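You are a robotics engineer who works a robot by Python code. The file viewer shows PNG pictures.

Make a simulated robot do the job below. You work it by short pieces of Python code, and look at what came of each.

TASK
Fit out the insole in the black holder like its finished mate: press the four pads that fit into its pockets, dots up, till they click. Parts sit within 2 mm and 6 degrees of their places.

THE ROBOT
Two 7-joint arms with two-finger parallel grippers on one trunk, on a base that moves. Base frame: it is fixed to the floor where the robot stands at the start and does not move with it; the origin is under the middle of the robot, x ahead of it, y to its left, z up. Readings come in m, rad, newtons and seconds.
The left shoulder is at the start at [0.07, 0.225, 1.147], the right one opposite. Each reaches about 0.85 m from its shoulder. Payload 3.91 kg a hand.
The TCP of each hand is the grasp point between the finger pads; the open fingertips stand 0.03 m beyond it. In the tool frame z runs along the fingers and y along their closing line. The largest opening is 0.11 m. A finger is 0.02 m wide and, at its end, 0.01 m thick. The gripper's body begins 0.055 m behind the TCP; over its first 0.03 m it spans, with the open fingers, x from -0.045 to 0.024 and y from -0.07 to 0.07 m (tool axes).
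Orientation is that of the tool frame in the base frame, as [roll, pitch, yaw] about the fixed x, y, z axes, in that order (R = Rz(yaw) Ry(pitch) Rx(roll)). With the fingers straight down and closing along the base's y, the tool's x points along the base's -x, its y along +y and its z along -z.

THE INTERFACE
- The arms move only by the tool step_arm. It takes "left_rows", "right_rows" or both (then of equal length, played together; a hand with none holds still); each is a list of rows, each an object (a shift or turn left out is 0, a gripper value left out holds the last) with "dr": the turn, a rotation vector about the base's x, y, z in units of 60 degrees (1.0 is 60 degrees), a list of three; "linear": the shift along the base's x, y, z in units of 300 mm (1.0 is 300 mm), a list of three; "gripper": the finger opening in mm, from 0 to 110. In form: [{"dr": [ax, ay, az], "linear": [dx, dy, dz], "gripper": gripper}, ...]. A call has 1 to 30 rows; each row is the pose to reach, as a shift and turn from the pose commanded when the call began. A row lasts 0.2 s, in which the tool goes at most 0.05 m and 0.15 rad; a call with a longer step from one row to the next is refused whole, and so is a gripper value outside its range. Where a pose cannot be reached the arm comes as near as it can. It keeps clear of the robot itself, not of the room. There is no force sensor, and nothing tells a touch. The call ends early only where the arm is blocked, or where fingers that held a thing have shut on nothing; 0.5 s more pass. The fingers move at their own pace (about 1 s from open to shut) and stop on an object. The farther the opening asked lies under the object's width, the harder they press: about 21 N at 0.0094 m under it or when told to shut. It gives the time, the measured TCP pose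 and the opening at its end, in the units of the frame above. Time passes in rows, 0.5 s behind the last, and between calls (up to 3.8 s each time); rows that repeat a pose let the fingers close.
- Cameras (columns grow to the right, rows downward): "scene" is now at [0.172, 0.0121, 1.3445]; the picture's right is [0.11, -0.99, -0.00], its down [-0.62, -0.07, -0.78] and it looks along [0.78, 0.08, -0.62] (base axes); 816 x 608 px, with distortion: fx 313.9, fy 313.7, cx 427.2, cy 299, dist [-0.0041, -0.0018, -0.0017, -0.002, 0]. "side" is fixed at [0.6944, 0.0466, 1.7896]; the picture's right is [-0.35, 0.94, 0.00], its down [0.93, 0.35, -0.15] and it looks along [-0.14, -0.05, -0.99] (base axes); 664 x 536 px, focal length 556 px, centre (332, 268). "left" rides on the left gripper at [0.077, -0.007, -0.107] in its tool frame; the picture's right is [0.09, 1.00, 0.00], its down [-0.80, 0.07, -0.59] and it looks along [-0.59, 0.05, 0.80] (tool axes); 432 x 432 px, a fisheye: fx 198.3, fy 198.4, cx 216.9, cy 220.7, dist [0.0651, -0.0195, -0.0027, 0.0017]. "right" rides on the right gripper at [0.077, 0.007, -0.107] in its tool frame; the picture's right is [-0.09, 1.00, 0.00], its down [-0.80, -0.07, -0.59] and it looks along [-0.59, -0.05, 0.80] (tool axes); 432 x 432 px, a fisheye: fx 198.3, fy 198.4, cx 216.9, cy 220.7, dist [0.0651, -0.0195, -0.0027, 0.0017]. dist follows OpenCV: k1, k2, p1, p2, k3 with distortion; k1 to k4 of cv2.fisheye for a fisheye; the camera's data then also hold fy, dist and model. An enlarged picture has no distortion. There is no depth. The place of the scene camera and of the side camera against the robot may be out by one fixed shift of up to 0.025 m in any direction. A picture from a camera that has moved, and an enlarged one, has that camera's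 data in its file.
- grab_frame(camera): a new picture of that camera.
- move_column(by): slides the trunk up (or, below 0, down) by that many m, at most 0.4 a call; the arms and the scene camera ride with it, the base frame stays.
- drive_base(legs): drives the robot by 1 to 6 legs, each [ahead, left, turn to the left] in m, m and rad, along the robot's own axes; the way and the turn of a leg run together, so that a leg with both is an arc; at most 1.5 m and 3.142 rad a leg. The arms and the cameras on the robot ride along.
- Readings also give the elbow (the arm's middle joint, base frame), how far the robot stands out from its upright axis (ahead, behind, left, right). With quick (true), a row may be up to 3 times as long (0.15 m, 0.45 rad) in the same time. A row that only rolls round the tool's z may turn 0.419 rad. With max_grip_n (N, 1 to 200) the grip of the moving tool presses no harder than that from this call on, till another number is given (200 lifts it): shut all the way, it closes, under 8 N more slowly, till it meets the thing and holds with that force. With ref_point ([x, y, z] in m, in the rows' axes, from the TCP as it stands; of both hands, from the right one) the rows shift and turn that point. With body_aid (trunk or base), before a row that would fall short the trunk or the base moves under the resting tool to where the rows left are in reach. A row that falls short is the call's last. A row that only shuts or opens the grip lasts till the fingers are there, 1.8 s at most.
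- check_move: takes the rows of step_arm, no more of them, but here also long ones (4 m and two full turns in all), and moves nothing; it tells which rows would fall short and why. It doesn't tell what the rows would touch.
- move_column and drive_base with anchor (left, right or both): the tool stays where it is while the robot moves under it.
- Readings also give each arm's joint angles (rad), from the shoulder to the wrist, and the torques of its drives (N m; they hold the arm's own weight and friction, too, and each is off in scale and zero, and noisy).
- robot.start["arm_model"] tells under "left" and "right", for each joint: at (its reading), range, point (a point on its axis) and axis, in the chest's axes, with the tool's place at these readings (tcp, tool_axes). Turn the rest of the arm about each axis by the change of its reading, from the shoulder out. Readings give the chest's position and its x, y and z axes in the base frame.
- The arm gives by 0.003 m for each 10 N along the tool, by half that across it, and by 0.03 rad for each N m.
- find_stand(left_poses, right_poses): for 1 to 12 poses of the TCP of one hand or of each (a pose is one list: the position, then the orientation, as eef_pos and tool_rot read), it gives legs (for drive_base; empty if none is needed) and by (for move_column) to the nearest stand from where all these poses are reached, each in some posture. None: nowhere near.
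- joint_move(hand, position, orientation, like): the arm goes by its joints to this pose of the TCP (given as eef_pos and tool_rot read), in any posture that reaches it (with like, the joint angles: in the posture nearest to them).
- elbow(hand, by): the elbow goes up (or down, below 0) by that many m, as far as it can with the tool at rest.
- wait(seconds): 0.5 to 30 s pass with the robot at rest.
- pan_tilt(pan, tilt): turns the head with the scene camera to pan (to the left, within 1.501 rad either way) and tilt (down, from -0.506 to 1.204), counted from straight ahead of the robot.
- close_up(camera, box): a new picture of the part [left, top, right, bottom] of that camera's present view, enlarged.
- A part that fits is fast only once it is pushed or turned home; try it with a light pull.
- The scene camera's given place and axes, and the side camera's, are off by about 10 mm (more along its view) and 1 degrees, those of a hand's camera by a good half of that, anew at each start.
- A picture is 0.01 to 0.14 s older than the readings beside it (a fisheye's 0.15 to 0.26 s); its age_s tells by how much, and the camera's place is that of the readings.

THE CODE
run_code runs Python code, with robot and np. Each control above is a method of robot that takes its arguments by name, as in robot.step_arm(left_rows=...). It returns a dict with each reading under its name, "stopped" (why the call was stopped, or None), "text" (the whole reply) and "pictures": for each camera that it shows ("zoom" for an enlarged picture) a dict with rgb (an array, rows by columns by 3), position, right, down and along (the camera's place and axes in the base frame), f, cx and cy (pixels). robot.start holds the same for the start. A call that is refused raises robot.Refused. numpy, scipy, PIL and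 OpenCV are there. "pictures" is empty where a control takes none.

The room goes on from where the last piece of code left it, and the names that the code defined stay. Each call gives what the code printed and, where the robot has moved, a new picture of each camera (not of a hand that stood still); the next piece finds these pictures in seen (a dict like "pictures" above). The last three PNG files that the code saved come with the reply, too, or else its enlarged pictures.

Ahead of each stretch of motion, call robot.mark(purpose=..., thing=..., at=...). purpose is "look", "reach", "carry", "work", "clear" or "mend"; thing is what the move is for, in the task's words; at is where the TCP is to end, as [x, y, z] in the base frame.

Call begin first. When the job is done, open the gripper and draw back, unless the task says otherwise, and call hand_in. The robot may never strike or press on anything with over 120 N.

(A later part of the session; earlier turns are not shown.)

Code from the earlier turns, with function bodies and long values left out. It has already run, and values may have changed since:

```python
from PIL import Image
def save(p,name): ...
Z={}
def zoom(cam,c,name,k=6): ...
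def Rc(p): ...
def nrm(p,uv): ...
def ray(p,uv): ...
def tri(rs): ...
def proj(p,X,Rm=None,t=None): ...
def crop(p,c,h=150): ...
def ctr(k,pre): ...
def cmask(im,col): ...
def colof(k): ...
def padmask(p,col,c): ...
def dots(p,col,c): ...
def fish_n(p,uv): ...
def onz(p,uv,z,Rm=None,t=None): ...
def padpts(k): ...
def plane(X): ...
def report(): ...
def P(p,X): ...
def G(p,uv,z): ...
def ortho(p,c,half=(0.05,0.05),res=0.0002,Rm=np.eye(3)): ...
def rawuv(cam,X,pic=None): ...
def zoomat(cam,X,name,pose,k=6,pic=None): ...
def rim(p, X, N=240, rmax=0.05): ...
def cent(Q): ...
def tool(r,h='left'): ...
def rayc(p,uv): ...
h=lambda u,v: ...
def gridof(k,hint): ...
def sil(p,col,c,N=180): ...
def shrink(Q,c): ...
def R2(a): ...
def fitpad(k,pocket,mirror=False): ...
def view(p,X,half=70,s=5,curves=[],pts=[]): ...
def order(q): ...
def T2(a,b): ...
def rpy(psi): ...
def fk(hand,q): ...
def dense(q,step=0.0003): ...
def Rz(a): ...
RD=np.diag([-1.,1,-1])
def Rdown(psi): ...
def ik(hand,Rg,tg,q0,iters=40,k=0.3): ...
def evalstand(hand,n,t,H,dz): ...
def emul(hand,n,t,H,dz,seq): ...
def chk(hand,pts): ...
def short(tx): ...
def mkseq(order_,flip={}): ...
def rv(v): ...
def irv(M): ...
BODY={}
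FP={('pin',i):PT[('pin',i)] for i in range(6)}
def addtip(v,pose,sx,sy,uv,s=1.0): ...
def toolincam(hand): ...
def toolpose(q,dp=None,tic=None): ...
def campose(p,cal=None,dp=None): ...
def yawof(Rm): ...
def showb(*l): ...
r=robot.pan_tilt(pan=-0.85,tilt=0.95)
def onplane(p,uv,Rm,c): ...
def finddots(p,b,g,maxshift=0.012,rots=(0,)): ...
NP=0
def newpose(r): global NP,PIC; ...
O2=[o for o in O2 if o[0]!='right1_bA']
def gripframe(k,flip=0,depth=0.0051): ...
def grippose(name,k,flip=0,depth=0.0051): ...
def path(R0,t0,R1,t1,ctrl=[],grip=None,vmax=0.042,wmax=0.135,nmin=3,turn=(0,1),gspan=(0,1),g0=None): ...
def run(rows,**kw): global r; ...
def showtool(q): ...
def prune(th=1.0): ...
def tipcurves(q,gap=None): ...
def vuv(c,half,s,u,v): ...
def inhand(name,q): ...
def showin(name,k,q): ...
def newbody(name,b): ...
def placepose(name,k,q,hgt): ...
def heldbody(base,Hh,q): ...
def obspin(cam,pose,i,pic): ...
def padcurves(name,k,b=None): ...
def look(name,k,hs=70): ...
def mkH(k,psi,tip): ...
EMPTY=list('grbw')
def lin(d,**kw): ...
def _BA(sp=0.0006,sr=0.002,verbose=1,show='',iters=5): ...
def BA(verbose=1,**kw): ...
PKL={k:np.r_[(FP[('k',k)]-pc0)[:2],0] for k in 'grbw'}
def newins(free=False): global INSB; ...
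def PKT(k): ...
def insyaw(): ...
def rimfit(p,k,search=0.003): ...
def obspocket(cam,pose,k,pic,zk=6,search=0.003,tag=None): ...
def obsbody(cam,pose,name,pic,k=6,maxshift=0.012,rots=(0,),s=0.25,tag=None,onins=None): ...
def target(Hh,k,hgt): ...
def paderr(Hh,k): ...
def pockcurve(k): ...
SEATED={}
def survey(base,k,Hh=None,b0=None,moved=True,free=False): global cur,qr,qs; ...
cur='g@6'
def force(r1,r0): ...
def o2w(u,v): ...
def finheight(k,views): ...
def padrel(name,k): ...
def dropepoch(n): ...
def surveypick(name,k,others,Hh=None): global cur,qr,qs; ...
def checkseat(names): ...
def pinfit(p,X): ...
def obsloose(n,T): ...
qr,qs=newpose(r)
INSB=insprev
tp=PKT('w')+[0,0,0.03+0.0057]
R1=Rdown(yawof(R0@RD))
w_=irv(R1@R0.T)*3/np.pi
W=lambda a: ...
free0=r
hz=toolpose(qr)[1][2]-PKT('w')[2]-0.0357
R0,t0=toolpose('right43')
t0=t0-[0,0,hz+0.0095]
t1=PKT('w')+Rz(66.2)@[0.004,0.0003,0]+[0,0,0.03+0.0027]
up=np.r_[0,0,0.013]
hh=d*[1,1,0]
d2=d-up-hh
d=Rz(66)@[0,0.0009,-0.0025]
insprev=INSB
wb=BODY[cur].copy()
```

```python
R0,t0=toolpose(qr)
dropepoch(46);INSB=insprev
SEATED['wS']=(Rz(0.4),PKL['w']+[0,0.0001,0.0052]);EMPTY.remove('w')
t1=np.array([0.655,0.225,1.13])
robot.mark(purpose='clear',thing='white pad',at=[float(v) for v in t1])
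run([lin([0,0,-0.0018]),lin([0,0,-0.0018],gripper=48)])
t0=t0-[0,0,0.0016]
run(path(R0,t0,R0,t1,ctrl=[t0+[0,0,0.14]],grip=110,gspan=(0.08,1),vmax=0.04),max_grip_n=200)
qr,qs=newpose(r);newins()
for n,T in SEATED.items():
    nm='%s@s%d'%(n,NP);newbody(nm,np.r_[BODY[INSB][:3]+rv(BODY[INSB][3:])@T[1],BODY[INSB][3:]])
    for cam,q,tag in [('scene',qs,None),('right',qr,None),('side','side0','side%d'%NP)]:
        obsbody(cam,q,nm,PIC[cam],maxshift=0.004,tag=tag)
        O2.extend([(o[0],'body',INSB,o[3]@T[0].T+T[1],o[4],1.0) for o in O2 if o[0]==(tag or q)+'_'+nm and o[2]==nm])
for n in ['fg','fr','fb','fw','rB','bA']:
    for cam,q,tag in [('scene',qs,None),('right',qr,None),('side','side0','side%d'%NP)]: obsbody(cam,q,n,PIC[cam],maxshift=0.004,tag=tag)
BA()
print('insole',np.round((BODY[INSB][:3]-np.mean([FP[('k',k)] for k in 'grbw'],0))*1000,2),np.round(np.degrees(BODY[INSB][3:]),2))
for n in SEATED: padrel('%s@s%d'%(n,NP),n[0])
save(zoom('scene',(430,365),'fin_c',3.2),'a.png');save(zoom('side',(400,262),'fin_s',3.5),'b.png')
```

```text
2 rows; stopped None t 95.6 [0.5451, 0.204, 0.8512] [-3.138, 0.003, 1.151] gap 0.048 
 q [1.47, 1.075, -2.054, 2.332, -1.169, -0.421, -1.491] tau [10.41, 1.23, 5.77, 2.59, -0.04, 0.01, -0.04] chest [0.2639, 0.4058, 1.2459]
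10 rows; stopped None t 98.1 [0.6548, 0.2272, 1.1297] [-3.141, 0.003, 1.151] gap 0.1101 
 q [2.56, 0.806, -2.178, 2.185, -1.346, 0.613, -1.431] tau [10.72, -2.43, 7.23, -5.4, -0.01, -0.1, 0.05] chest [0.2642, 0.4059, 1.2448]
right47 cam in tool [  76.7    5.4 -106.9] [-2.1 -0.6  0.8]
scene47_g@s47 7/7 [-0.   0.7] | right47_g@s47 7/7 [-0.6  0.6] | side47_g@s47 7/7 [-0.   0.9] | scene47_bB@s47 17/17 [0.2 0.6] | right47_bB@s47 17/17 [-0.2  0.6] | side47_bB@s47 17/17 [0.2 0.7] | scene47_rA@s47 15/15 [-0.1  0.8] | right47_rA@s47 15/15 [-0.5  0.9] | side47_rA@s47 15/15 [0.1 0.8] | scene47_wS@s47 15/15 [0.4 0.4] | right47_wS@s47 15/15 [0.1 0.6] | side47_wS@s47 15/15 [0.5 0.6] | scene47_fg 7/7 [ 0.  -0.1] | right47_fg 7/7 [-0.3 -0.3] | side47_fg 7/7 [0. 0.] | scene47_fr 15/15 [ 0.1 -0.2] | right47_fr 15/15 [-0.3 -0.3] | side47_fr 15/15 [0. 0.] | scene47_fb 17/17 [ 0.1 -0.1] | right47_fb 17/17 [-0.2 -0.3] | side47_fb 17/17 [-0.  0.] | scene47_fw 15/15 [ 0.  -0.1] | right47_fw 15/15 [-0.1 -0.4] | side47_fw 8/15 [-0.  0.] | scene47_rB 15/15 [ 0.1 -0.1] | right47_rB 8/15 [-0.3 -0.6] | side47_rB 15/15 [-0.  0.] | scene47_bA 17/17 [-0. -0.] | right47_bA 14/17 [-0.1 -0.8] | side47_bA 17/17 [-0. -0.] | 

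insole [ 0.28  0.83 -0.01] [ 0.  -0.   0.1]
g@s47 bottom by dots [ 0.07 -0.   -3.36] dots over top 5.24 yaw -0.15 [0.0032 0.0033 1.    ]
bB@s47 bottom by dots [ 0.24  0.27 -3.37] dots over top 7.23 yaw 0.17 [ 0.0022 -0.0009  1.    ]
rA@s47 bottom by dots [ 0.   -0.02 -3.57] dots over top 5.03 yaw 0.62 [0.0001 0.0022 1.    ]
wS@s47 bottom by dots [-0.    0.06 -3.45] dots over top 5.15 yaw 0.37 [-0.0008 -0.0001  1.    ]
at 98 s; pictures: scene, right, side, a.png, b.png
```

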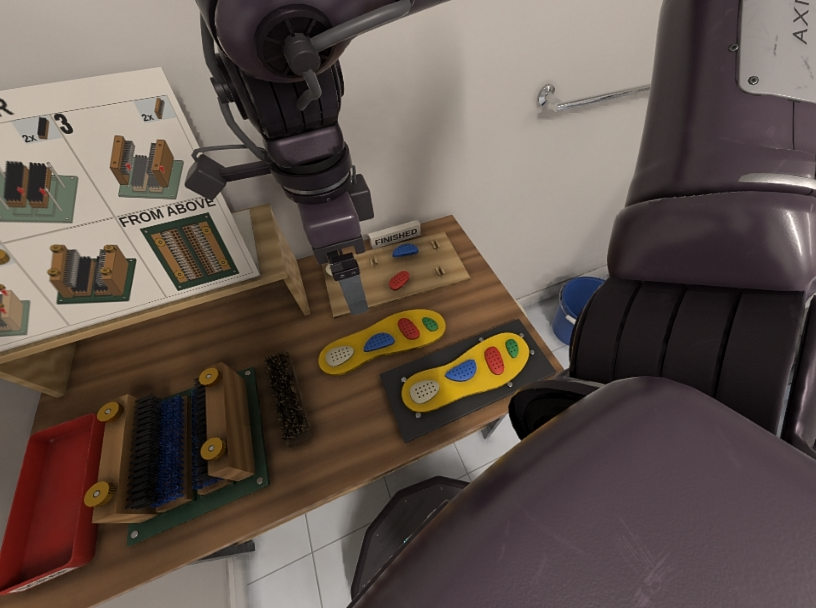

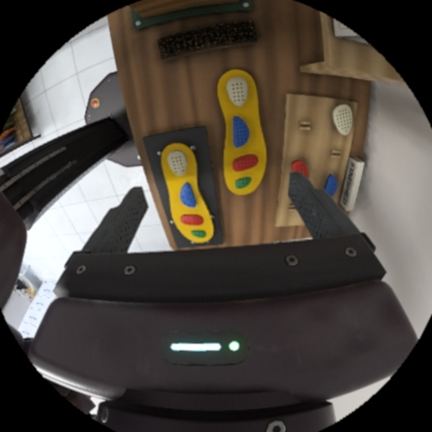

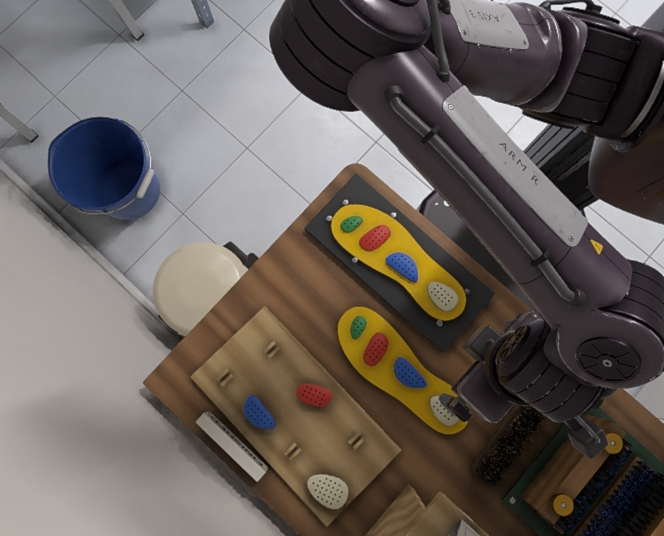

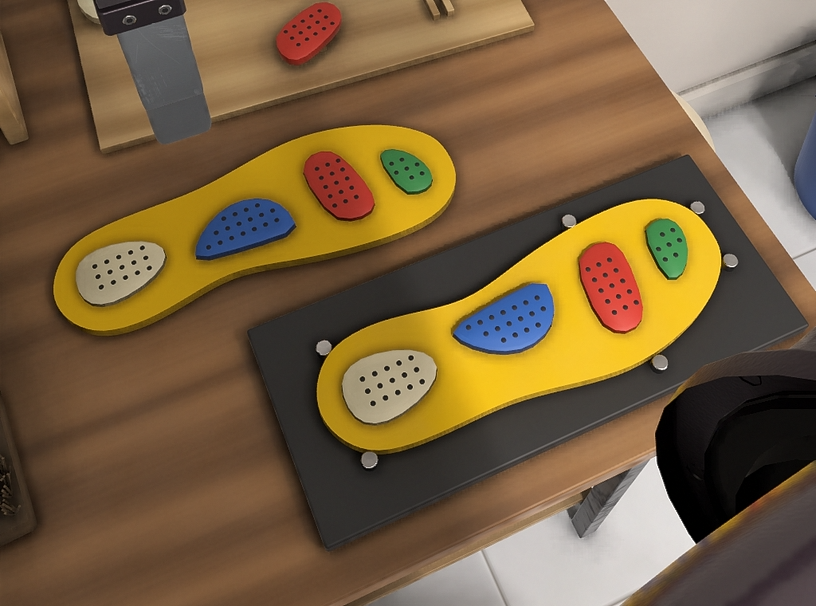

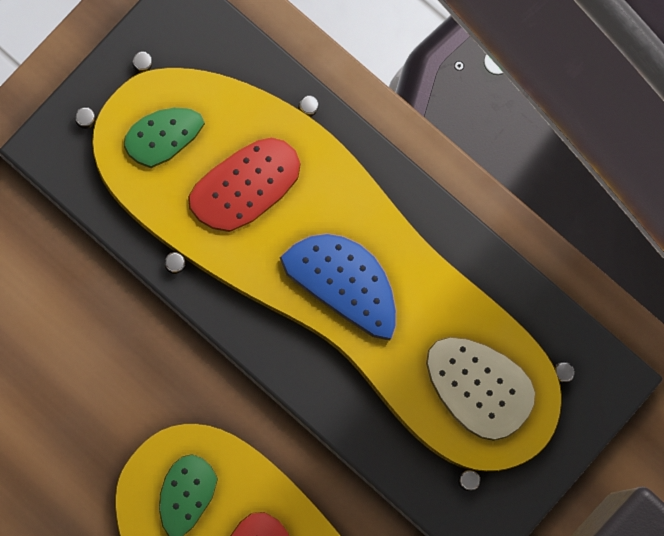

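Request:
hand_in()

```text
Handed in.
```

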